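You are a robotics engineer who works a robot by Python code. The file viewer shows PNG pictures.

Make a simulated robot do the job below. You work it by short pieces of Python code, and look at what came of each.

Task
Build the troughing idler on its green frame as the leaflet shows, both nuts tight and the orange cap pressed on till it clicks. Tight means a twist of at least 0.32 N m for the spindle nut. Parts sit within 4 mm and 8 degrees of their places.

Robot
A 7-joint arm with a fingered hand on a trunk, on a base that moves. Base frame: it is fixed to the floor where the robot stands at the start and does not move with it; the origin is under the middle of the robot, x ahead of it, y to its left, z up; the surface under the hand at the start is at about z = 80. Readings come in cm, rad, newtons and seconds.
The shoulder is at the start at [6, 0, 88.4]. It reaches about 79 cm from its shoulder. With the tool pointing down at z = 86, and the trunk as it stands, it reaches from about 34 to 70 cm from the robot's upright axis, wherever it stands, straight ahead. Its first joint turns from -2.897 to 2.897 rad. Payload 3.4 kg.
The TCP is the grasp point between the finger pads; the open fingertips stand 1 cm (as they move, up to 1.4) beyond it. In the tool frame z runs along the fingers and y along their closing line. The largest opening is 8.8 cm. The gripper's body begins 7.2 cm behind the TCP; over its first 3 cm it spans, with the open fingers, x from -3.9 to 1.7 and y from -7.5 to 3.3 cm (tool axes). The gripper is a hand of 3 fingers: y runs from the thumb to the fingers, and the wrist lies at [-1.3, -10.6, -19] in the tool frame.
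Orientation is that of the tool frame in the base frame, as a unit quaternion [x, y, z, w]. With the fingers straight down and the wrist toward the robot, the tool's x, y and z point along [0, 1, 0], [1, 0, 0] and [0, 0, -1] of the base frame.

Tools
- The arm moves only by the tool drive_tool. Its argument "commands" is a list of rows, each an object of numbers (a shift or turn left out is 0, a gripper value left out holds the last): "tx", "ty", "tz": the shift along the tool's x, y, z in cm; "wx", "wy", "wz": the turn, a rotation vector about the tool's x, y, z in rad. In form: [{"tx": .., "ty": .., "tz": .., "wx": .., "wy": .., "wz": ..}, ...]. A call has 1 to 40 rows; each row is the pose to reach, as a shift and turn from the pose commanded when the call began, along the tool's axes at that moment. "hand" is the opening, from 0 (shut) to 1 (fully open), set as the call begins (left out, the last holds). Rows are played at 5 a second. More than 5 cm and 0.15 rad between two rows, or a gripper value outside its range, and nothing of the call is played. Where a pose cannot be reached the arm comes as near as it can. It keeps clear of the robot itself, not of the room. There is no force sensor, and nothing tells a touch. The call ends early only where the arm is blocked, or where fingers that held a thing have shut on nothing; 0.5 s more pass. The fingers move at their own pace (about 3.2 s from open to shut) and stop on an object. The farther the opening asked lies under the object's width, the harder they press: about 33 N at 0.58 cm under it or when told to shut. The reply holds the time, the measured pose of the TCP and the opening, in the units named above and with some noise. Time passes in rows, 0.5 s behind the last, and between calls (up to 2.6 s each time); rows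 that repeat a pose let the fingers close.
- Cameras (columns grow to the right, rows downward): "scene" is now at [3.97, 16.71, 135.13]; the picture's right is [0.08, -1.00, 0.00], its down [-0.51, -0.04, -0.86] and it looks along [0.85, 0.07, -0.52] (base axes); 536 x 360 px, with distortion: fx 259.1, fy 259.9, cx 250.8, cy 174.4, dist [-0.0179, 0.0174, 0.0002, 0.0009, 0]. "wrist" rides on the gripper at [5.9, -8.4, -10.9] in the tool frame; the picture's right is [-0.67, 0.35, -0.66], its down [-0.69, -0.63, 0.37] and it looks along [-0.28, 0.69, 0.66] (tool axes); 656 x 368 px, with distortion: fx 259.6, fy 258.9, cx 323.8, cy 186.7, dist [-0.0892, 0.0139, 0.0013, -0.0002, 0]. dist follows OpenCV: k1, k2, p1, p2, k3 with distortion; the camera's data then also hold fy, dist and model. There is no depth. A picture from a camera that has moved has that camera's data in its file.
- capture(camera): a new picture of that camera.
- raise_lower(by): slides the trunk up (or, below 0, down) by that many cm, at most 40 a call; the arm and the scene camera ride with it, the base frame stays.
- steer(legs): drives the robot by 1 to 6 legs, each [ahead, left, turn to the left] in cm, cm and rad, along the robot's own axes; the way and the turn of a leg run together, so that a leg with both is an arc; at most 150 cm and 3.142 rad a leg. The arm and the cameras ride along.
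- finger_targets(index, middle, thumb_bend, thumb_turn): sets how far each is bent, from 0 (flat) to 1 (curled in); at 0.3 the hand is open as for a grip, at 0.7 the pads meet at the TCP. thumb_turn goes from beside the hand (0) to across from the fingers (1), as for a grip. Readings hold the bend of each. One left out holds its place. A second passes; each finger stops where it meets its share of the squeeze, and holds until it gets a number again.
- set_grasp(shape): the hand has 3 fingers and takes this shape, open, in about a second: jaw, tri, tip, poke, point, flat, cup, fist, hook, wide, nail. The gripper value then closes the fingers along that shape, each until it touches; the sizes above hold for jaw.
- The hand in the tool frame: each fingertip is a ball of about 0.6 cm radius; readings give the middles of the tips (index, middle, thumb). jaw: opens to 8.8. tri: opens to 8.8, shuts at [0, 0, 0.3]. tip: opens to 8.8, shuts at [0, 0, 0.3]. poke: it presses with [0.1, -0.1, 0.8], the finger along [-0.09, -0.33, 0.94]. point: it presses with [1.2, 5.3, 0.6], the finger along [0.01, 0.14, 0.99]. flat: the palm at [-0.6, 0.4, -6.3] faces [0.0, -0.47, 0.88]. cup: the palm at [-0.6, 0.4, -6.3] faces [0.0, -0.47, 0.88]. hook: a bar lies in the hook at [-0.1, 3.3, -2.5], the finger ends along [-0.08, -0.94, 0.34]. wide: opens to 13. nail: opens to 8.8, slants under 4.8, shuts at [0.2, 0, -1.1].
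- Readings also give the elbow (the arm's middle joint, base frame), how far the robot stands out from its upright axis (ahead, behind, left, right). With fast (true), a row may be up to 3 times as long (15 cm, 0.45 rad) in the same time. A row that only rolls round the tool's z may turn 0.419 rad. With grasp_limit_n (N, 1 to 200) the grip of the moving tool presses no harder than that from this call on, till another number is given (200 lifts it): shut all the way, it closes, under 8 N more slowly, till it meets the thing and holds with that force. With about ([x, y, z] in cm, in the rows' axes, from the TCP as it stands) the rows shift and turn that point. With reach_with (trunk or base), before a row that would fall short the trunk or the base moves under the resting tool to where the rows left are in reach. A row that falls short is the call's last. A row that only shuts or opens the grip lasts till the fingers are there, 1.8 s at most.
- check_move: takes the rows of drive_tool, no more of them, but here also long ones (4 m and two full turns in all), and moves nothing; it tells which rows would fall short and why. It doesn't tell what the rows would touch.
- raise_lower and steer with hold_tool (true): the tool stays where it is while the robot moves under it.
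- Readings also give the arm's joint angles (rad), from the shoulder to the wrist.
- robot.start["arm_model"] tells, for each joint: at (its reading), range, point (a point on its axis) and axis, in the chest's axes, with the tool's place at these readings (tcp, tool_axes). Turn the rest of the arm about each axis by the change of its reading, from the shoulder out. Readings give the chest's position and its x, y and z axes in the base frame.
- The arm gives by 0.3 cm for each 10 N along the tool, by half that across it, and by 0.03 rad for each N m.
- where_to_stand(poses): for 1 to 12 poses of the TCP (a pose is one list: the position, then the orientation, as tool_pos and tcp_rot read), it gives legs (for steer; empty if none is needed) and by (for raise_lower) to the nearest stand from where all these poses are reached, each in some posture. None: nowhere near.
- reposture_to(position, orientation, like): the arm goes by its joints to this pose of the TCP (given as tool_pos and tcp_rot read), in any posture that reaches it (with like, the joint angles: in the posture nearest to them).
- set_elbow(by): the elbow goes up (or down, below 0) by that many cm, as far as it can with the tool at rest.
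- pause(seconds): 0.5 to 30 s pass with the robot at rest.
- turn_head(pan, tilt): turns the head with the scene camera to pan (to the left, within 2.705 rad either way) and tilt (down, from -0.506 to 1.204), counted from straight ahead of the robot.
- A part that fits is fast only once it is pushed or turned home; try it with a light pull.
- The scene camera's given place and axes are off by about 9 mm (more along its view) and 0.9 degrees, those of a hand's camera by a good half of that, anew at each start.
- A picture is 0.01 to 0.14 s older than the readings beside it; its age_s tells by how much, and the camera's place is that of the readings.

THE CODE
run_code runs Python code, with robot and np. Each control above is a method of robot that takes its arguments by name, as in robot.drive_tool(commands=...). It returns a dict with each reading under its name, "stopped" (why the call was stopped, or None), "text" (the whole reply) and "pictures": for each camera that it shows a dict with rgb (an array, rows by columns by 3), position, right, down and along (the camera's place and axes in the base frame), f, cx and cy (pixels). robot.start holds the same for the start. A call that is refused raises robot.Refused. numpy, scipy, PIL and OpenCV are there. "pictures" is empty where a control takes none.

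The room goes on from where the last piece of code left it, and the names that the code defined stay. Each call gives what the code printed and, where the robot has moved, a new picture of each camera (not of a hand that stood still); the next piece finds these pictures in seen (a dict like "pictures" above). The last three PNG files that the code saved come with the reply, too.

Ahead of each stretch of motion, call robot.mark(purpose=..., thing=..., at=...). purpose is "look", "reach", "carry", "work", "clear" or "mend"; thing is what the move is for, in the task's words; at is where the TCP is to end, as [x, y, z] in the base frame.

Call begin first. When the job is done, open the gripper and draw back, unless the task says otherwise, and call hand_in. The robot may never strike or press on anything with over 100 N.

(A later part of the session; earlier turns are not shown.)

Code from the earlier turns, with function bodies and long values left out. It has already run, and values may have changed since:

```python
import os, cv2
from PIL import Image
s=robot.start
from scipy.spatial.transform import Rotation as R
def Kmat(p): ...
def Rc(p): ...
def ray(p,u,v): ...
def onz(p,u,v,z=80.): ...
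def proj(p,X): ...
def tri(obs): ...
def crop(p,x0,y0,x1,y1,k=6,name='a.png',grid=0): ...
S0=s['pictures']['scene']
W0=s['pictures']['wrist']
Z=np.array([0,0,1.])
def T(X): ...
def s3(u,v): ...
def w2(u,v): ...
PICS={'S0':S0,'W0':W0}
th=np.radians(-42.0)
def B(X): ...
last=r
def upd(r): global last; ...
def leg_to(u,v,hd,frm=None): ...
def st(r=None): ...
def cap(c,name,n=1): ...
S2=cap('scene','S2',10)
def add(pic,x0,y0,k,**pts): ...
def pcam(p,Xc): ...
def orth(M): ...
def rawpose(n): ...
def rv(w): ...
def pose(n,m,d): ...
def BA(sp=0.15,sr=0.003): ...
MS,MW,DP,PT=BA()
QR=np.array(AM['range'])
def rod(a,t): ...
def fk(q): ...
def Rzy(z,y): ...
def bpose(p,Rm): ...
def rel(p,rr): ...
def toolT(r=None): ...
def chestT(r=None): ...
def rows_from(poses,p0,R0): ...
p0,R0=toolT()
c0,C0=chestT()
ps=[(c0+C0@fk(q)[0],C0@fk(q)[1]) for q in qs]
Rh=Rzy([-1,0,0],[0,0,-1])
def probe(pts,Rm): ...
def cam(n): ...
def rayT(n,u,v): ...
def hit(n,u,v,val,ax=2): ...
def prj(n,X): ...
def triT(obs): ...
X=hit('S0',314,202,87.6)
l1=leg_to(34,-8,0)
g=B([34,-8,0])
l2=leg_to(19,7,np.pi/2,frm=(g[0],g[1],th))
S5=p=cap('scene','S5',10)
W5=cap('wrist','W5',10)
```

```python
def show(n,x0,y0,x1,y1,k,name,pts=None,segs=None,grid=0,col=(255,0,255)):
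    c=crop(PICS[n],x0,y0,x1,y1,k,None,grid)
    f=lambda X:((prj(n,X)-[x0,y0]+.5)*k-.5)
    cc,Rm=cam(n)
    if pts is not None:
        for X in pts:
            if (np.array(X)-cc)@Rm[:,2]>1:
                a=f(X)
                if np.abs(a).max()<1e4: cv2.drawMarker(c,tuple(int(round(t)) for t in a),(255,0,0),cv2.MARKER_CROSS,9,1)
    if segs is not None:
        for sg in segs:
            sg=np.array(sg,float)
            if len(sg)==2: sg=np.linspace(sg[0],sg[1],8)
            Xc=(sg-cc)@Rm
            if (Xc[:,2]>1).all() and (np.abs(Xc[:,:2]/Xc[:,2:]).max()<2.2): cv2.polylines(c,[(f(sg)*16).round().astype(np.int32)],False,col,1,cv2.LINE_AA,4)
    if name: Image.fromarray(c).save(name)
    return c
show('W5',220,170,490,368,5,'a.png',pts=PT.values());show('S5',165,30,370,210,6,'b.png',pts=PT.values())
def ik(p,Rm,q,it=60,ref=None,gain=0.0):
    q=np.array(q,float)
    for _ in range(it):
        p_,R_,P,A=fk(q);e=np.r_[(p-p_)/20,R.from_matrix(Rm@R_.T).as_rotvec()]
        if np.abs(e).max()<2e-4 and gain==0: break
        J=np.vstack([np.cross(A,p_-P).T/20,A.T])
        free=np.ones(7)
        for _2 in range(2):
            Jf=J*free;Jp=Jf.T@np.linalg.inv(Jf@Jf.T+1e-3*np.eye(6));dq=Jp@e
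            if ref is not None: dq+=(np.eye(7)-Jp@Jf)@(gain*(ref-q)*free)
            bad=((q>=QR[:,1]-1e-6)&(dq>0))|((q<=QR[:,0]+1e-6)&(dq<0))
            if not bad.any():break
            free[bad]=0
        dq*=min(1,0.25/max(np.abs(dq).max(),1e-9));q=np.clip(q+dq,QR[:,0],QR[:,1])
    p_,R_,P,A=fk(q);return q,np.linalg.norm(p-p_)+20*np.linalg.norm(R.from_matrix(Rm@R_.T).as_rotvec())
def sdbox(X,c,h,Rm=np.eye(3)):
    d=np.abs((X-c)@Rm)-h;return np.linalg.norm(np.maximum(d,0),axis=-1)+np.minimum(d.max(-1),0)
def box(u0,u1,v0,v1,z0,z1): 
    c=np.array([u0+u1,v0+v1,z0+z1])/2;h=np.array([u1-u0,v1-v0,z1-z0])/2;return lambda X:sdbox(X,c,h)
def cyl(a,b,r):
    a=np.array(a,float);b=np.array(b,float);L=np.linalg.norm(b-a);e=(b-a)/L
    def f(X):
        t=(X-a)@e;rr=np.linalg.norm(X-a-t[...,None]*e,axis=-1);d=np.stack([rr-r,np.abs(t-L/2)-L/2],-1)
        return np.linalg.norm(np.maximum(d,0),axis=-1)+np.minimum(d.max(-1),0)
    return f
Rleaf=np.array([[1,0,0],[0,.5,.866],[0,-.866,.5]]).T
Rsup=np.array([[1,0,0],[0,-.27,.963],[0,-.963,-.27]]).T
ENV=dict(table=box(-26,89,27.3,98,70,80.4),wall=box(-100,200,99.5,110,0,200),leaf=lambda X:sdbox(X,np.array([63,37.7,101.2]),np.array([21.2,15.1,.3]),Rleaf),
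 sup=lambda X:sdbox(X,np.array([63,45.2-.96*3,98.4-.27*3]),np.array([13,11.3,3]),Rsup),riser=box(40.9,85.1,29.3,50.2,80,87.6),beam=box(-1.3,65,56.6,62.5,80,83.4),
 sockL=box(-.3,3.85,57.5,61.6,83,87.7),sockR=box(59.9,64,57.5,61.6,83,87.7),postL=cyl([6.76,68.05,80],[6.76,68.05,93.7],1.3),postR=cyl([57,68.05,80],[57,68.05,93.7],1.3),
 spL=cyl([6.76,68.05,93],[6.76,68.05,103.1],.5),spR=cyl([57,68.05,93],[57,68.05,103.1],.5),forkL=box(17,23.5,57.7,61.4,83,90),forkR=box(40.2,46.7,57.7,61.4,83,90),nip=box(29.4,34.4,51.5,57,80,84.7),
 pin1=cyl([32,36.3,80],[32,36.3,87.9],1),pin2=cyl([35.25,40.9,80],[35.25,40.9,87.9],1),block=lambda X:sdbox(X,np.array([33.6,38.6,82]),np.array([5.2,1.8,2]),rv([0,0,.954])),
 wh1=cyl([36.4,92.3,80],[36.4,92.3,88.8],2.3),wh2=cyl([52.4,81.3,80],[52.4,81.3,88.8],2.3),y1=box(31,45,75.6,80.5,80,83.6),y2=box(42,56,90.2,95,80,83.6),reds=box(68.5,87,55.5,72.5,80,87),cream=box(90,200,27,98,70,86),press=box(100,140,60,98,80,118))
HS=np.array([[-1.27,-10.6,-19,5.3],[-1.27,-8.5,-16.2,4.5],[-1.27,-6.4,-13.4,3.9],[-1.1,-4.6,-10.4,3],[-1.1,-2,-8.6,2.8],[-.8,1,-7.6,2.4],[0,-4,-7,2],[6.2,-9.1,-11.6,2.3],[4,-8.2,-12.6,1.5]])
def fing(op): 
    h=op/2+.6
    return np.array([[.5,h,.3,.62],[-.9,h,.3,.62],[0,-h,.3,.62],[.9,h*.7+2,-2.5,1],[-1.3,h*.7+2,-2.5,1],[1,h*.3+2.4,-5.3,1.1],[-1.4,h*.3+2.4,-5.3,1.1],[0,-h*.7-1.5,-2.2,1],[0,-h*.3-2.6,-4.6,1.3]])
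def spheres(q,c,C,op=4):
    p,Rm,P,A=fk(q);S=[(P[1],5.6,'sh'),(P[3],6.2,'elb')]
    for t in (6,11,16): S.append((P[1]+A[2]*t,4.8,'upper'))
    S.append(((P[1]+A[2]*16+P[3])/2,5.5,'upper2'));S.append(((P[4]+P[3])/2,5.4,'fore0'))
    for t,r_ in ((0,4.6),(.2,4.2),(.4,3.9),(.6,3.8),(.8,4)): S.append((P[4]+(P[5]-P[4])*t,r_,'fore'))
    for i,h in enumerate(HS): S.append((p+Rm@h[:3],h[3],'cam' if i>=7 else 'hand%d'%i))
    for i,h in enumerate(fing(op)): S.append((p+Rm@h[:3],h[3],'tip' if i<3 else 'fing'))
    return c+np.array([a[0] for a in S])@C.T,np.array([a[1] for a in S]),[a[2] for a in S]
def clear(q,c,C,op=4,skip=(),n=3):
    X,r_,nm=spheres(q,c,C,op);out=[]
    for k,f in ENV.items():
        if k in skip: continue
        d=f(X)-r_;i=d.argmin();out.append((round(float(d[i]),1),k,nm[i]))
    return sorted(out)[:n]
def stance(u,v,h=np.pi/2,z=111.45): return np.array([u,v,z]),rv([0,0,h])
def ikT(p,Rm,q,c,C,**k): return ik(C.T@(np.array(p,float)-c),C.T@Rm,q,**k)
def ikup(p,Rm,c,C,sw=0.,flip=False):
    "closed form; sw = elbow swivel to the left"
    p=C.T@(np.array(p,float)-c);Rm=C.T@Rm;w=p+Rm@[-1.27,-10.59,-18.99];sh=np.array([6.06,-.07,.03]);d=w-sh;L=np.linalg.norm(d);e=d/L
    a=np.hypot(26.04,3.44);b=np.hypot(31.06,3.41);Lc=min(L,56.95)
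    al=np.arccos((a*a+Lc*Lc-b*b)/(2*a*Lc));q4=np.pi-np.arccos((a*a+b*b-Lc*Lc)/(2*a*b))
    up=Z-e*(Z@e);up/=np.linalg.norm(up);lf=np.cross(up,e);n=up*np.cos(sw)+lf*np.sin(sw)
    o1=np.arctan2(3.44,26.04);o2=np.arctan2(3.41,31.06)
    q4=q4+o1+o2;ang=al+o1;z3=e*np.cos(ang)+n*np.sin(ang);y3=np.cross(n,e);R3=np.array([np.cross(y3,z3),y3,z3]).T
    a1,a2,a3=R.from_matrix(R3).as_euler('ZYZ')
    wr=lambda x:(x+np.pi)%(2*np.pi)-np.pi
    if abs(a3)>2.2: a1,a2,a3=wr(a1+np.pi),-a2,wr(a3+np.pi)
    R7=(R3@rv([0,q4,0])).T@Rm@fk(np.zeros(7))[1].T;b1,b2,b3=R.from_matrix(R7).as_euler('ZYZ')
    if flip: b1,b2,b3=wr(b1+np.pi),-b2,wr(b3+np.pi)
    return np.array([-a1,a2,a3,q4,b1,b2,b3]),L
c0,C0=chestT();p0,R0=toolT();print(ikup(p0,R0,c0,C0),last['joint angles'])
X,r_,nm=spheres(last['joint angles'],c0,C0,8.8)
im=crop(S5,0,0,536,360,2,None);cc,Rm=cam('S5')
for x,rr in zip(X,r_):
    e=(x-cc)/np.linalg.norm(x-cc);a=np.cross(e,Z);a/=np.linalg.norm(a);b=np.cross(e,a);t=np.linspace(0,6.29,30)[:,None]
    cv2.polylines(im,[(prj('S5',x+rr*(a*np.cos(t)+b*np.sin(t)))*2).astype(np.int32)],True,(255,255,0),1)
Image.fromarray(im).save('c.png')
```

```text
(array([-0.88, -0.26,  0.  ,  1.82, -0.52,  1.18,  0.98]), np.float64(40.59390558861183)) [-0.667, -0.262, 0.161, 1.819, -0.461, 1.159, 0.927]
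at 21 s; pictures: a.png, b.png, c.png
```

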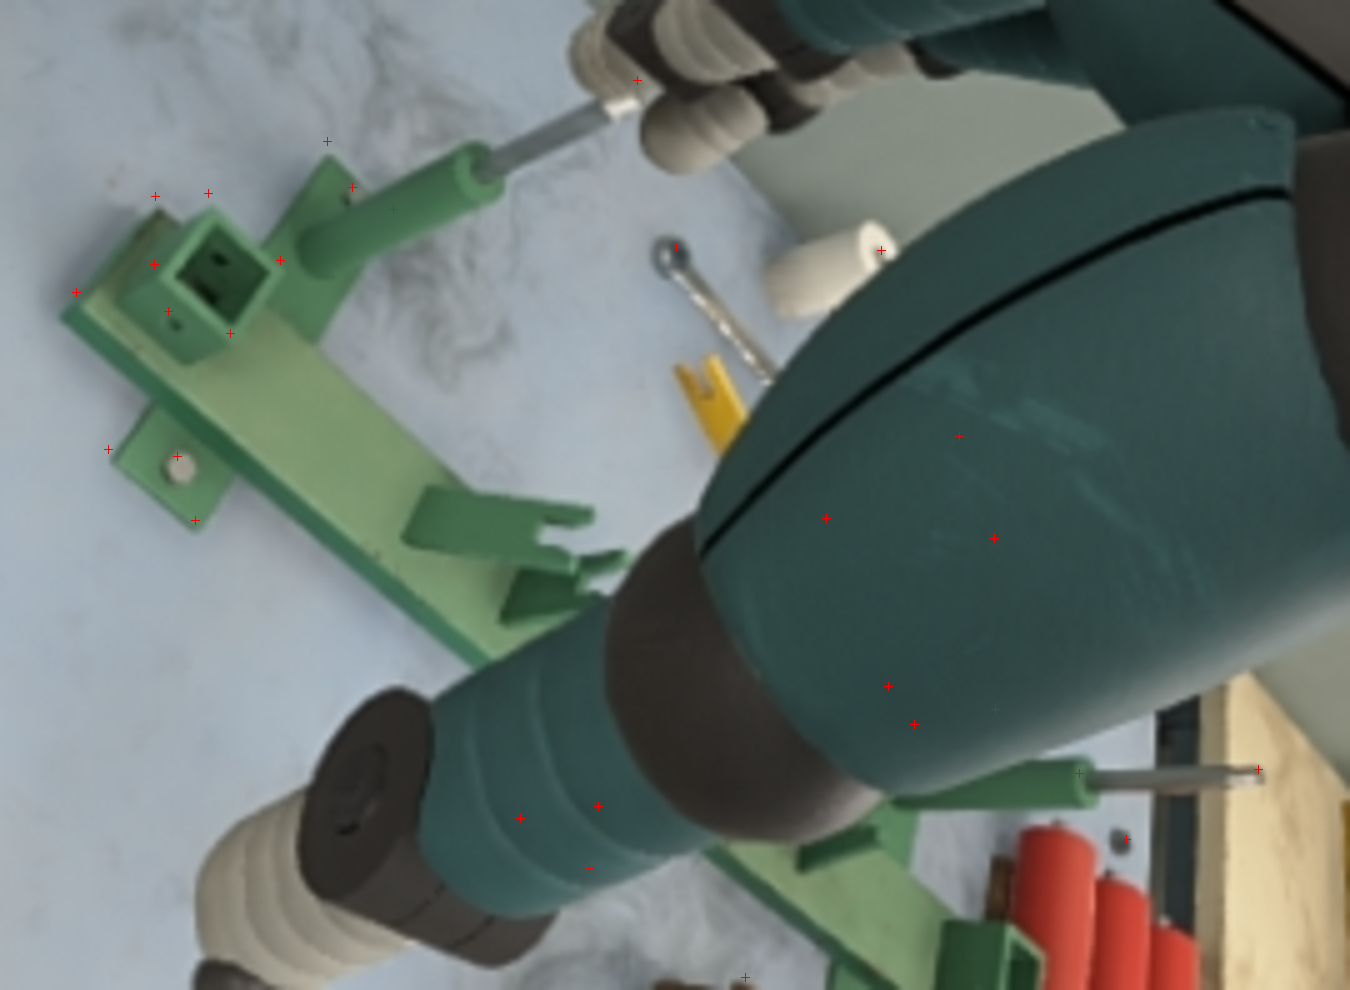

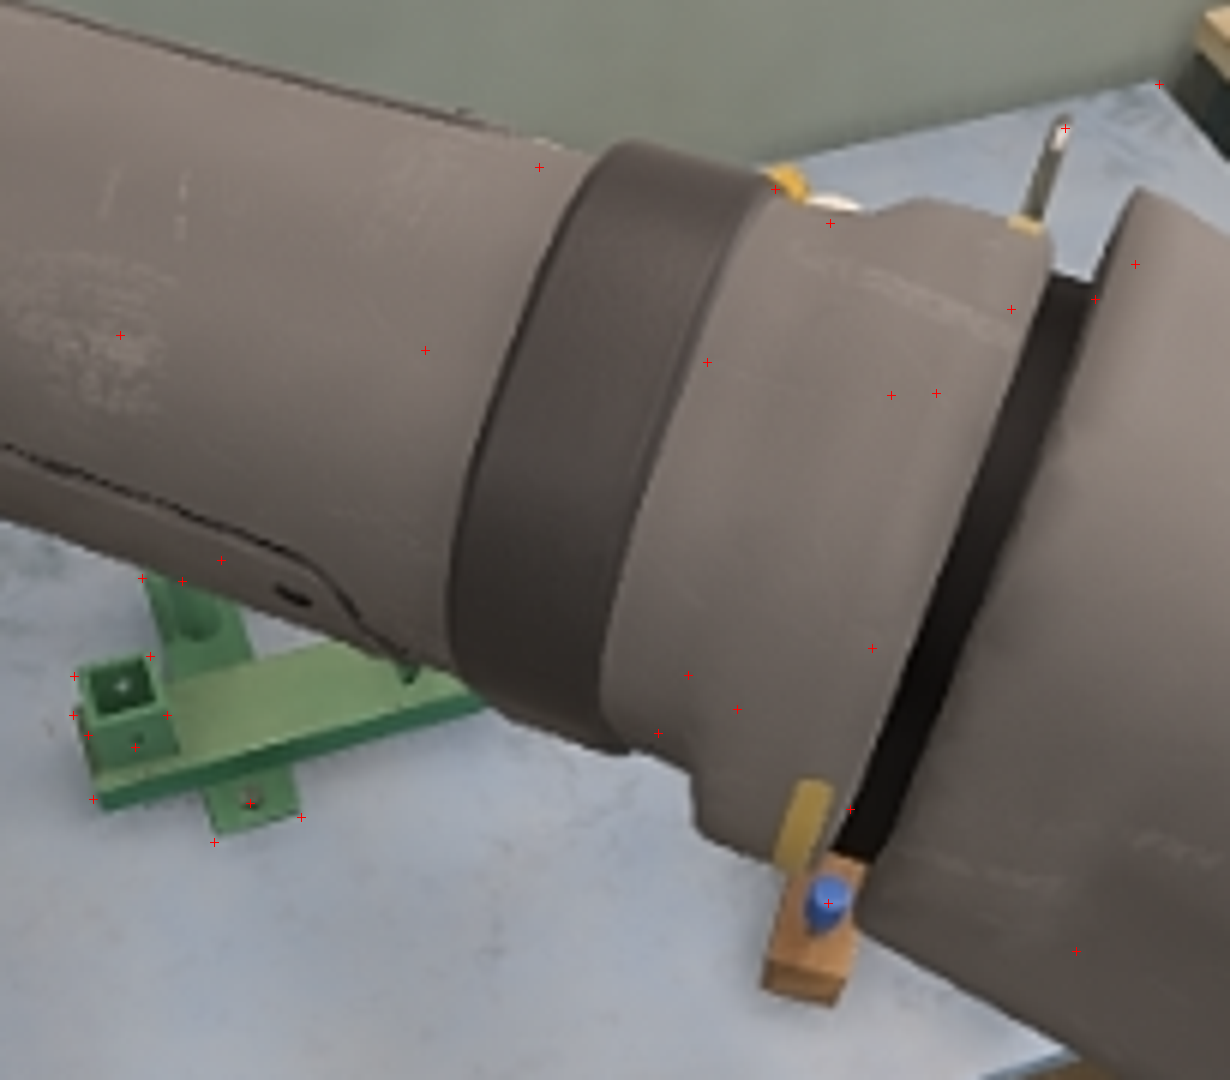

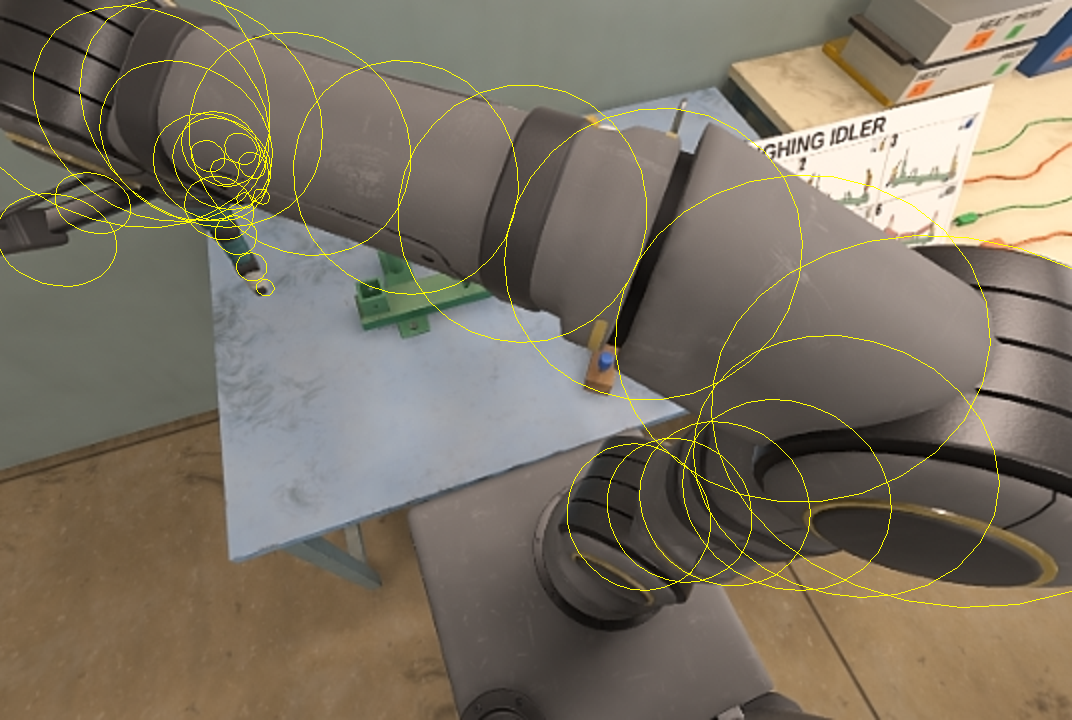

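```python
d2=np.radians
def Rpick(phi): return Rzy([np.sin(d2(phi)),0,-np.cos(d2(phi))],[0,1,0])
def Rfront(phi): return Rzy([0,np.cos(d2(phi)),-np.sin(d2(phi))],[1,0,0])
def ev(name,p,Rm,c,C,op=4,skip=(),sws=(0,)):
    for sw in sws:
        q,L=ikup(p,Rm,c,C,sw);m=np.minimum(q-QR[:,0],QR[:,1]-q)
        print('%-10s sw%.1f L%.1f'%(name,sw,L),q,'marg %.2f'%m.min(),clear(q,c,C,op,skip))
for uv in ((19,29),(19,31),(15,30)):
    c,C=stance(*uv);print(uv)
    ev('farY',[48.7,91.7,82.2],Rpick(40),c,C,5,('y2','table'))
    ev('nearY',[37.6,77.1,82.2],Rpick(40),c,C,5,('y1','table'))
    ev('sockL',[1.76,59.5,90.6],Rfront(40),c,C,3,('sockL',))
    ev('sockR70',[61.95,59.5,90.6],Rfront(70),c,C,3,('sockR',),(0,.6))
    ev('sockR70hi',[61.95,59.5,96],Rfront(70),c,C,3,('sockR',),(0,.6))
    ev('sockR80hi',[61.95,59.5,96],Rfront(80),c,C,3,('sockR',),(0,.6))
    ev('sockR80',[61.95,59.5,90.6],Rfront(80),c,C,3,('sockR',),(0,.6))
    ev('pinR85',[61.95,52,86],Rfront(85),c,C,2,(),(0,.6,1))
    ev('pinR95',[61.95,52,86],Rfront(95),c,C,2,(),(0,.6,1))
```

```text
(19, 29)
farY       sw0.0 L51.5 [ 0.38  1.21  0.    1.17 -1.99  0.28  1.27] marg 0.85 [(1.8, 'y1', 'cam'), (2.6, 'wall', 'fing'), (3.0, 'wh1', 'hand4')]
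nearY      sw0.0 L35.2 [ 0.23  0.82  0.    2.08 -2.54  0.7   2.02] marg 0.32 [(4.2, 'forkL', 'hand0'), (4.3, 'beam', 'cam'), (7.7, 'wh1', 'fing')]
sockL      sw0.0 L30.9 [-1.26  0.61  0.    2.26 -0.99  1.17 -2.3 ] marg 0.31 [(5.7, 'beam', 'tip'), (6.6, 'postL', 'tip'), (7.7, 'spL', 'tip')]
sockR70    sw0.0 L36.5 [ 1.09  0.54  0.    2.01 -2.9   0.14 -2.8 ] marg -0.03 [(0.5, 'leaf', 'fore'), (3.6, 'sup', 'hand0'), (4.7, 'reds', 'tip')]
sockR70    sw0.6 L36.5 [ 0.3   0.8  -0.91  2.01  2.08  0.42 -1.08] marg 0.55 [(3.2, 'leaf', 'hand0'), (3.7, 'sup', 'hand0'), (4.8, 'reds', 'tip')]
sockR70hi  sw0.0 L36.4 [ 1.09  0.39 -0.    2.02 -1.32  0.04  1.9 ] marg 0.55 [(1.0, 'leaf', 'hand0'), (5.2, 'sup', 'hand0'), (7.1, 'spR', 'cam')]
sockR70hi  sw0.6 L36.4 [ 0.17  0.7  -1.07  2.02  1.73  0.43 -0.76] marg 0.55 [(1.0, 'leaf', 'hand0'), (5.2, 'sup', 'hand0'), (7.1, 'spR', 'cam')]
sockR80hi  sw0.0 L38.0 [ 1.02  0.41 -0.    1.95 -0.94  0.25  1.47] marg 0.62 [(4.2, 'leaf', 'hand0'), (5.5, 'spR', 'cam'), (7.3, 'postR', 'tip')]
sockR80hi  sw0.6 L38.0 [ 0.14  0.7  -1.06  1.95  1.19  0.33 -0.31] marg 0.62 [(4.2, 'leaf', 'hand0'), (5.5, 'spR', 'cam'), (7.3, 'postR', 'tip')]
sockR80    sw0.0 L38.0 [ 1.02  0.55  0.    1.95 -1.55  0.2   2.1 ] marg 0.62 [(3.2, 'leaf', 'fore'), (3.3, 'spR', 'cam'), (4.8, 'reds', 'tip')]
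sockR80    sw0.6 L38.0 [ 0.25  0.8  -0.91  1.95  1.61  0.26 -0.68] marg 0.62 [(3.3, 'spR', 'cam'), (4.8, 'reds', 'tip'), (5.4, 'leaf', 'hand0')]
pinR85     sw0.0 L35.8 [ 1.16  0.61  0.    2.05 -2.27  0.23  2.66] marg 0.34 [(-1.6, 'leaf', 'fore'), (-0.2, 'riser', 'fing'), (0.2, 'sup', 'hand0')]
pinR85     sw0.6 L35.8 [ 0.41  0.85 -0.83  2.05  2.16  0.29 -1.37] marg 0.52 [(-0.2, 'riser', 'fing'), (0.2, 'sup', 'hand0'), (2.3, 'leaf', 'fore')]
pinR85     sw1.0 L35.8 [ 0.17  1.15 -1.13  2.05  2.05  0.56 -0.97] marg 0.52 [(-0.2, 'riser', 'fing'), (0.2, 'sup', 'hand0'), (2.5, 'leaf', 'hand0')]
pinR95     sw0.0 L37.2 [ 1.08  0.64 -0.    1.98 -1.68  0.36  2.05] marg 0.58 [(0.2, 'riser', 'fing'), (0.5, 'leaf', 'fore'), (1.9, 'sup', 'fing')]
pinR95     sw0.6 L37.2 [ 0.35  0.86 -0.82  1.98  1.5   0.11 -0.75] marg 0.58 [(0.2, 'riser', 'fing'), (1.9, 'sup', 'fing'), (3.4, 'reds', 'fing')]
pinR95     sw1.0 L37.2 [ 0.12  1.16 -1.13  1.98  1.71  0.42 -0.7 ] marg 0.58 [(0.2, 'riser', 'fing'), (1.9, 'sup', 'fing'), (3.4, 'reds', 'fing')]
(19, 31)
farY       sw0.0 L49.7 [ 0.4   1.14 -0.    1.3  -2.22  0.31  1.49] marg 0.64 [(1.8, 'y1', 'cam'), (2.6, 'wall', 'fing'), (3.0, 'wh1', 'hand4')]
nearY      sw0.0 L33.4 [ 0.24  0.79 -0.    2.15 -2.59  0.74  2.06] marg 0.27 [(4.3, 'beam', 'cam'), (4.3, 'forkL', 'hand0'), (7.7, 'wh1', 'fing')]
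sockL      sw0.0 L30.4 [-1.32  0.6   0.    2.28 -0.93  1.18 -2.28] marg 0.28 [(5.7, 'beam', 'tip'), (6.6, 'postL', 'tip'), (7.7, 'spL', 'tip')]
sockR70    sw0.0 L35.7 [ 1.14  0.52 -0.    2.05 -3.13  0.16 -2.6 ] marg -0.27 [(0.7, 'leaf', 'fore'), (3.6, 'sup', 'hand0'), (4.7, 'reds', 'tip')]
sockR70    sw0.6 L35.7 [ 0.32  0.78 -0.92  2.05  2.11  0.46 -1.15] marg 0.51 [(3.2, 'leaf', 'hand0'), (3.7, 'sup', 'hand0'), (4.8, 'reds', 'tip')]
sockR70hi  sw0.0 L35.6 [ 1.14  0.37  0.    2.06 -2.92  0.01 -2.82] marg -0.06 [(1.0, 'leaf', 'hand0'), (5.2, 'sup', 'hand0'), (7.1, 'spR', 'cam')]
sockR70hi  sw0.6 L35.6 [ 0.19  0.68 -1.1   2.06  1.77  0.47 -0.85] marg 0.51 [(1.0, 'leaf', 'hand0'), (5.2, 'sup', 'hand0'), (7.1, 'spR', 'cam')]
sockR80hi  sw0.0 L37.0 [ 1.06  0.38  0.    1.99 -0.95  0.21  1.45] marg 0.57 [(4.2, 'leaf', 'hand0'), (5.5, 'spR', 'cam'), (7.3, 'postR', 'tip')]
sockR80hi  sw0.6 L37.0 [ 0.14  0.69 -1.09  1.99  1.31  0.35 -0.46] marg 0.57 [(4.2, 'leaf', 'hand0'), (5.5, 'spR', 'cam'), (7.3, 'postR', 'tip')]
sockR80    sw0.0 L37.0 [ 1.06  0.52  0.    1.99 -1.71  0.17  2.22] marg 0.57 [(3.3, 'spR', 'cam'), (3.5, 'leaf', 'fore'), (4.8, 'reds', 'tip')]
sockR80    sw0.6 L37.0 [ 0.26  0.78 -0.93  1.99  1.73  0.29 -0.84] marg 0.57 [(3.3, 'spR', 'cam'), (4.8, 'reds', 'tip'), (5.4, 'leaf', 'hand0')]
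pinR85     sw0.0 L35.1 [ 1.21  0.6   0.    2.08 -2.44  0.23  2.79] marg 0.21 [(-1.3, 'leaf', 'fore'), (-0.2, 'riser', 'fing'), (0.2, 'sup', 'hand0')]
pinR85     sw0.6 L35.1 [ 0.44  0.84 -0.84  2.08  2.21  0.33 -1.45] marg 0.49 [(-0.2, 'riser', 'fing'), (0.2, 'sup', 'hand0'), (2.5, 'leaf', 'hand0')]
pinR85     sw1.0 L35.1 [ 0.2   1.15 -1.14  2.08  2.1   0.6  -1.06] marg 0.49 [(-0.2, 'riser', 'fing'), (0.2, 'sup', 'hand0'), (2.5, 'leaf', 'hand0')]
pinR95     sw0.0 L36.3 [ 1.13  0.62  0.    2.02 -1.79  0.33  2.12] marg 0.54 [(0.2, 'riser', 'fing'), (0.8, 'leaf', 'fore'), (1.9, 'sup', 'fing')]
pinR95     sw0.6 L36.3 [ 0.38  0.85 -0.83  2.02  1.84  0.13 -1.13] marg 0.54 [(0.2, 'riser', 'fing'), (1.9, 'sup', 'fing'), (3.4, 'reds', 'fing')]
pinR95     sw1.0 L36.3 [ 0.14  1.15 -1.13  2.02  1.82  0.43 -0.84] marg 0.54 [(0.2, 'riser', 'fing'), (1.9, 'sup', 'fing'), (3.4, 'reds', 'fing')]
(15, 30)
farY       sw0.0 L52.2 [ 0.46  1.23  0.    1.11 -2.05  0.22  1.26] marg 0.81 [(1.8, 'y1', 'cam'), (2.6, 'wall', 'fing'), (3.0, 'wh1', 'hand4')]
nearY      sw0.0 L35.3 [ 0.36  0.82  0.    2.07 -2.69  0.68  2.06] marg 0.17 [(4.2, 'forkL', 'hand0'), (4.3, 'beam', 'cam'), (7.7, 'wh1', 'fing')]
sockL      sw0.0 L27.0 [-1.24  0.55 -0.    2.42 -1.04  1.11 -2.21] marg 0.15 [(5.7, 'beam', 'tip'), (6.6, 'postL', 'tip'), (7.7, 'spL', 'tip')]
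sockR70    sw0.0 L39.7 [ 1.16  0.62  0.    1.87  2.98  0.07 -2.45] marg -0.12 [(0.5, 'leaf', 'fore'), (3.6, 'sup', 'hand0'), (4.7, 'reds', 'tip')]
sockR70    sw0.6 L39.7 [ 0.46  0.85 -0.85  1.87  1.94  0.44 -0.99] marg 0.70 [(3.2, 'leaf', 'hand0'), (3.7, 'sup', 'hand0'), (4.7, 'reds', 'tip')]
sockR70hi  sw0.0 L39.6 [1.16 0.48 0.   1.87 0.18 0.06 0.36] marg 0.69 [(1.0, 'leaf', 'hand0'), (5.2, 'sup', 'hand0'), (7.1, 'spR', 'cam')]
sockR70hi  sw0.6 L39.6 [ 0.36  0.75 -0.98  1.87  1.64  0.47 -0.71] marg 0.69 [(1.0, 'leaf', 'hand0'), (5.2, 'sup', 'hand0'), (7.1, 'spR', 'cam')]
sockR80hi  sw0.0 L41.0 [ 1.09  0.5   0.    1.8  -0.69  0.24  1.17] marg 0.76 [(4.2, 'leaf', 'hand0'), (5.5, 'spR', 'cam'), (7.3, 'postR', 'tip')]
sockR80hi  sw0.6 L41.0 [ 0.32  0.75 -0.97  1.8   1.17  0.38 -0.32] marg 0.76 [(4.2, 'leaf', 'hand0'), (5.5, 'spR', 'cam'), (7.3, 'postR', 'tip')]
sockR80    sw0.0 L41.0 [ 1.09  0.63 -0.    1.8  -1.23  0.16  1.71] marg 0.76 [(3.2, 'leaf', 'fore'), (3.3, 'spR', 'cam'), (4.8, 'reds', 'tip')]
sockR80    sw0.6 L41.0 [ 0.41  0.85 -0.85  1.8   1.49  0.3  -0.6 ] marg 0.76 [(3.3, 'spR', 'cam'), (4.8, 'reds', 'tip'), (5.4, 'leaf', 'hand0')]
pinR85     sw0.0 L39.1 [ 1.23  0.69  0.    1.89 -2.1   0.16  2.44] marg 0.56 [(-2.0, 'leaf', 'fore'), (-0.2, 'riser', 'fing'), (0.2, 'sup', 'hand0')]
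pinR85     sw0.6 L39.1 [ 0.55  0.9  -0.79  1.89  1.95  0.3  -1.2 ] marg 0.67 [(-0.2, 'riser', 'fing'), (0.2, 'sup', 'hand0'), (2.4, 'leaf', 'fore')]
pinR85     sw1.0 L39.1 [ 0.32  1.18 -1.11  1.89  1.97  0.58 -0.93] marg 0.67 [(-0.2, 'riser', 'fing'), (0.2, 'sup', 'hand0'), (2.5, 'leaf', 'hand0')]
pinR95     sw0.0 L40.3 [ 1.15  0.71  0.    1.84 -1.54  0.32  1.83] marg 0.73 [(0.2, 'riser', 'fing'), (0.3, 'leaf', 'fore'), (1.9, 'sup', 'fing')]
pinR95     sw0.6 L40.3 [ 0.5   0.92 -0.78  1.84  1.25  0.15 -0.55] marg 0.73 [(0.2, 'riser', 'fing'), (1.9, 'sup', 'fing'), (3.4, 'reds', 'fing')]
pinR95     sw1.0 L40.3 [ 0.27  1.19 -1.11  1.84  1.65  0.44 -0.68] marg 0.73 [(0.2, 'riser', 'fing'), (1.9, 'sup', 'fing'), (3.4, 'reds', 'fing')]
at 21 s; pictures: none, as the robot has not moved
```

```python
lg=leg_to(18.3,29.5,np.pi/2);print(lg)
robot.mark(purpose='reach',thing='yellow bracket',at=list(B([-4,64,122])))
upd(robot.steer(legs=[lg]));st();print(last['text'])
S6=p=cap('scene','S6',10);W6=cap('wrist','W6',10)
show('W6',0,0,656,368,2,'a.png',pts=PT.values());show('S6',0,0,536,360,3,'b.png',pts=PT.values())
```

```text
[23.614077605957068, 0.42300594959140364, -0.02424195904272164]
stop None | tcpT [ -4.02  63.92 122.27] open 8.76 | robotT [18.2  29.52] 1.568 chest z 111.39 | q [-0.667, -0.262, 0.161, 1.819, -0.461, 1.159, 0.927] t 22.4
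clock: 22.4
tool_pos: [39.78, 50.19, 122.27]
tcp_rot: [0.358, 0.934, 0.001, 0.001]
opening: 8.76
shape: jaw
bend: [0.3, 0.3, 0.3, 0.97]
fingertips: [[0.44, 4.95, 0.21], [-0.85, 5.0, 0.3], [-0.02, -4.99, 0.15]]
joint angles: [-0.667, -0.262, 0.161, 1.819, -0.461, 1.159, 0.927]
elbow: [36.69, 10.87, 137.31]
trunk travel left (down, up): [-58.7, 0.3]
robot x, y, heading: [33.28, 9.76, 0.835]
stands out: [40.7, 26.2, 30.2, 27.0]
chest position: [33.36, 9.66, 111.39]
chest axes: [[0.6687, 0.7435, 0.0015], [-0.7435, 0.6687, -0.0007], [-0.0016, -0.0006, 1.0]]
head pan, tilt: [-0.349, 1.051]
at 22 s; pictures: scene, wrist, a.png, b.png
```

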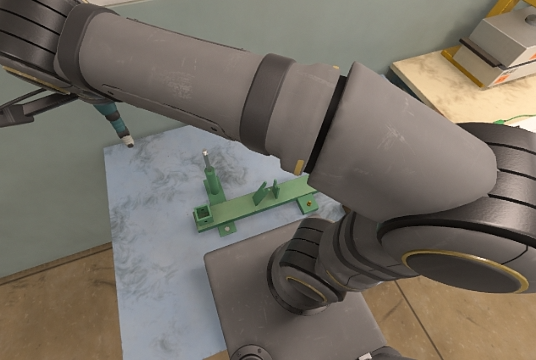

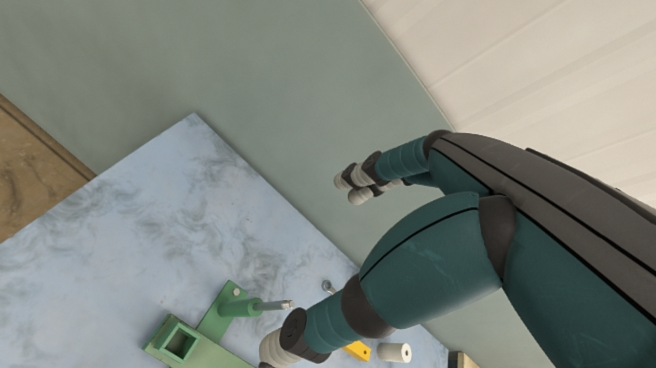

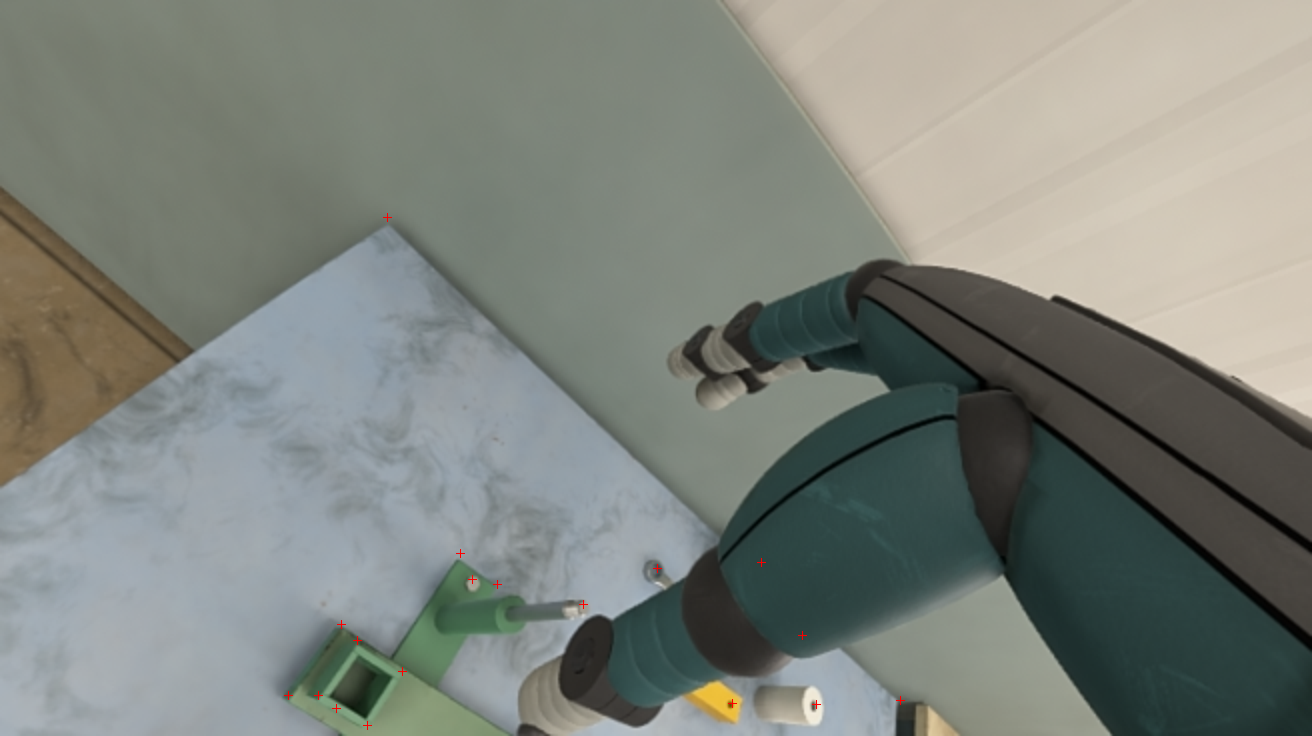

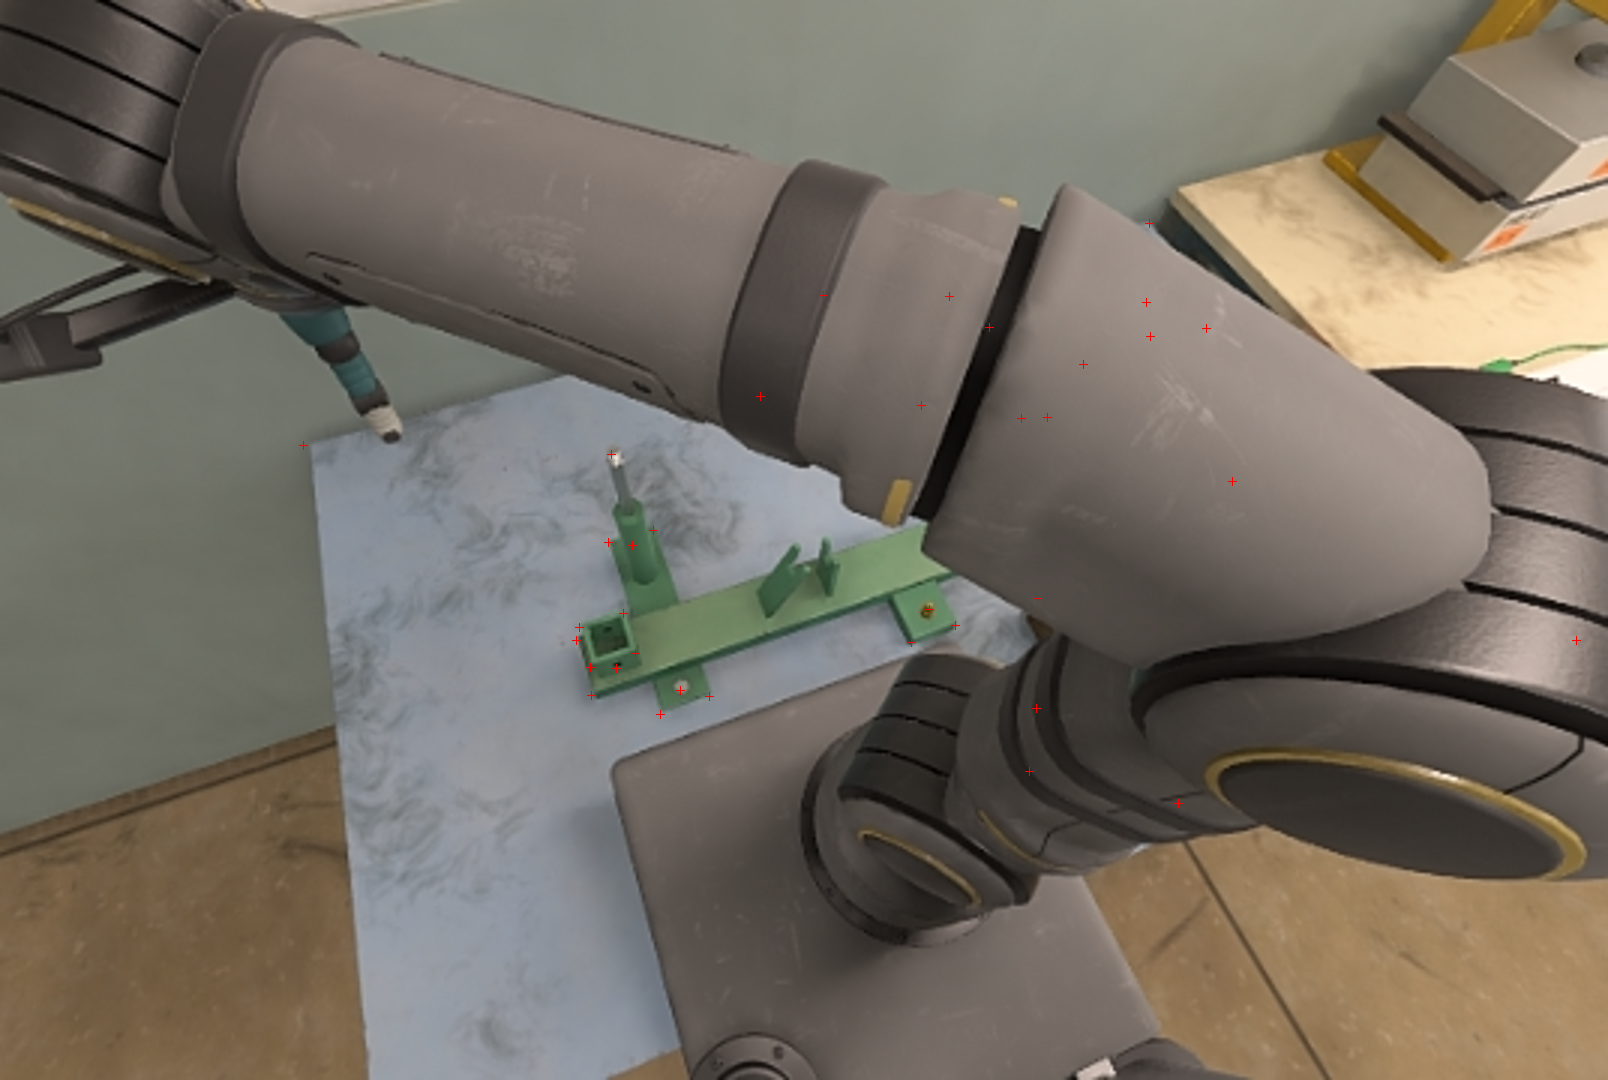

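```python
from scipy.spatial.transform import Slerp
def dense(way,blend=0.0,n=400):
    P=np.array([w[0] for w in way],float);Rs=R.from_matrix(np.array([w[1] for w in way]))
    d=np.maximum(np.linalg.norm(np.diff(P,axis=0),axis=1),30*(Rs[:-1].inv()*Rs[1:]).magnitude())+1e-6
    t=np.r_[0,np.cumsum(d)];tt=np.linspace(0,t[-1],n)
    PP=np.stack([np.interp(tt,t,P[:,i]) for i in range(3)],1);Q=Slerp(t,Rs)(np.clip(tt,0,t[-1])).as_quat()
    for i in range(1,n):
        if Q[i]@Q[i-1]<0:Q[i]*=-1
    if blend>0:
        w=int(blend/t[-1]*n);A=np.c_[PP,Q];A2=A.copy()
        for i in range(n):
            k=min(w,i,n-1-i);A2[i]=A[i-k:i+k+1].mean(0)
        PP,Q=A2[:,:3],A2[:,3:]
    return PP,R.from_quat(Q)
def timeit(PP,RR,v=4.5,w=0.14,ease=2.0):
    d=np.maximum(np.linalg.norm(np.diff(PP,axis=0),axis=1)/v,(RR[:-1].inv()*RR[1:]).magnitude()/w)+1e-9
    t=np.r_[0,np.cumsum(d)];N=1
    while True:
        i=np.arange(N);sp=np.minimum(1,np.minimum(i+1,N-i)/(ease+1e-9)) if ease>1 else np.ones(N)
        if sp.sum()>=t[-1]:break
        N+=1
    ss=np.clip(np.cumsum(sp)/sp.sum()*t[-1],0,t[-1]);Rs=Slerp(t,RR)(ss).as_matrix()
    return [(np.array([np.interp(x,t,PP[:,i]) for i in range(3)]),Rs[j]) for j,x in enumerate(ss)]
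CMD=toolT()
def path(way,v=4.5,w=0.14,blend=4,ease=2.0,start=None):
    return timeit(*dense([start or CMD]+[(np.array(p,float),Rm) for p,Rm in way],blend if len(way)>1 else 0),v,w,ease)
def jway(qs,n=12):
    c,C=chestT();out=[]
    for a,b in zip(qs[:-1],qs[1:]):
        for t in np.linspace(0,1,n+1)[1:]:
            p,Rm,_,_=fk(np.array(a)*(1-t)+np.array(b)*t);out.append((c+C@p,C@Rm))
    return out
def sim(ps,op=4,skip=(),q=None,cC=None,every=2,held=None,pr=True):
    c,C=cC or chestT();q=np.array(last['joint angles']) if q is None else q
    for i,(p,Rm) in enumerate(ps):
        q2,e=ikT(p,Rm,q,c,C);dq=np.abs(q2-q).max();q=q2;cl=clear(q,c,C,op,skip,2);h=''
        if held is not None:
            X=p+held[:,:3]@Rm.T;h=min((round(float((f(X)-held[:,3]).min()),1),k) for k,f in ENV.items() if k not in skip)
        if pr and (i%every==0 or i==len(ps)-1 or e>0.1 or cl[0][0]<1): print(i,p,q,'e%.1f dq%.2f'%(e,dq),cl,h)
    return q
def chk(ps): print(robot.check_move(commands=rows_from(ps[-40:] if len(ps)<=40 else ps[::-2][::-1],*CMD))['text'].split('\n')[0])
LOG=[]
def go(ps,**kw):
    global CMD
    for i in range(0,len(ps),40):
        part=ps[i:i+40];r=upd(robot.drive_tool(commands=rows_from(part,*CMD),**kw));CMD=part[-1];LOG.append((CMD,{k:v for k,v in r.items() if k!='pictures'}))
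        extra=[l for l in r['text'].split('\n') if l.split(':')[0] not in s]
        if extra:print('!!',extra)
        if r['stopped']: print('STOPPED',r['stopped']);CMD=toolT();break
    p,Rm=toolT();st();print('  err',p-CMD[0],'deg',np.degrees(R.from_matrix(Rm@CMD[1].T).as_rotvec()),'elbow',T(r['elbow']),'tips',r['fingertips'])
    return r
def mark(purpose,thing,p): robot.mark(purpose=purpose,thing=thing,at=[round(float(a),1) for a in B(p)])
ps=path([([18,75,108],Rpick(15)),([35.5,77.1,90],Rpick(40))],blend=12);sim(ps,8.8);chk(ps)
```

```text
0 [ -2.3   64.78 121.16] [-0.65 -0.28  0.13  1.87 -0.47  1.12  0.89] e0.0 dq0.06 [(18.7, 'leaf', 'sh'), (18.8, 'spL', 'tip')] 
2 [  4.58  68.24 116.7 ] [-0.59 -0.31 -0.    2.05 -0.51  0.95  0.75] e0.0 dq0.09 [(13.5, 'spL', 'tip'), (18.7, 'leaf', 'sh')] 
4 [ 11.45  71.63 112.18] [-0.51 -0.27 -0.14  2.15 -0.59  0.77  0.63] e0.0 dq0.10 [(9.2, 'spL', 'tip'), (17.9, 'postL', 'tip')] 
6 [ 18.2   74.22 107.  ] [-0.41 -0.15 -0.23  2.23 -0.75  0.56  0.61] e0.0 dq0.11 [(11.0, 'spL', 'fing'), (16.0, 'postL', 'tip')] 
8 [ 24.67  75.76 101.1 ] [-0.3   0.04 -0.29  2.27 -1.18  0.37  0.91] e0.0 dq0.28 [(7.0, 'spL', 'cam'), (13.8, 'forkL', 'tip')] 
10 [30.86 76.54 94.77] [-0.24  0.31 -0.36  2.27 -2.04  0.35  1.68] e0.0 dq0.44 [(9.8, 'spL', 'cam'), (10.1, 'y1', 'tip')] 
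12 [35.5 77.1 90. ] [-0.1   0.54 -0.3   2.21 -2.41  0.49  2.  ] e0.0 dq0.09 [(5.4, 'y1', 'tip'), (5.9, 'forkL', 'cam')] 
every row is in reach
at 22 s; pictures: scene, wrist
```

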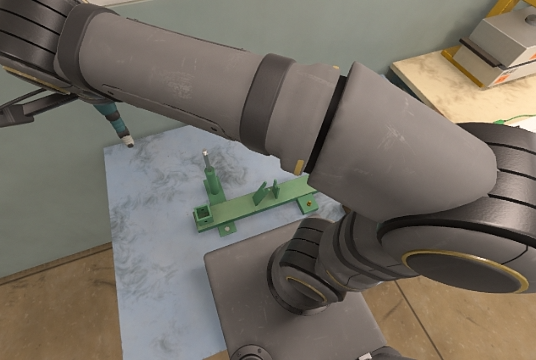

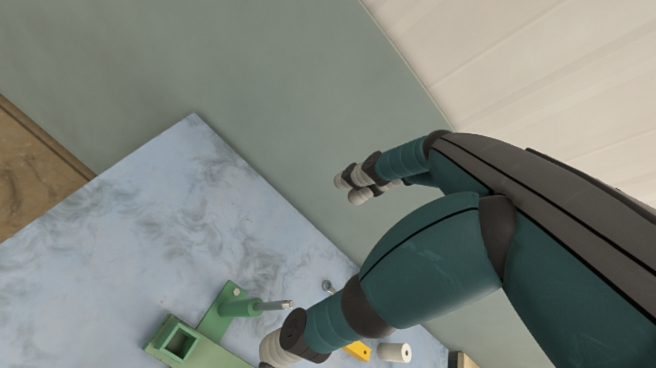

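```python
mark('reach','yellow bracket',[37.6,77.1,82.2])
go(ps,hand=0.62)
S7=cap('scene','S7',10);W7=cap('wrist','W7',10)
show('W7',0,0,656,368,2,'a.png',pts=PT.values());show('S7',0,0,536,360,3,'b.png',pts=PT.values())
```

```text
!! ["joints allow a turn about the tool's z of: [3.316, -5.934]"]
stop None | tcpT [35.39 76.94 89.75] open 5.63 | robotT [18.21 29.5 ] 1.568 chest z 111.41 | q [-0.054, 0.534, -0.25, 2.208, -2.393, 0.501, 1.967] t 26.2
  err [-0.11 -0.16 -0.25] deg [ 0.04  0.2  -0.09] elbow [ 18.45  51.53 131.62] tips [[0.41, 3.26, 0.41], [-0.83, 3.35, 0.29], [0.05, -3.42, 0.28]]
at 26 s; pictures: scene, wrist, a.png, b.png
```

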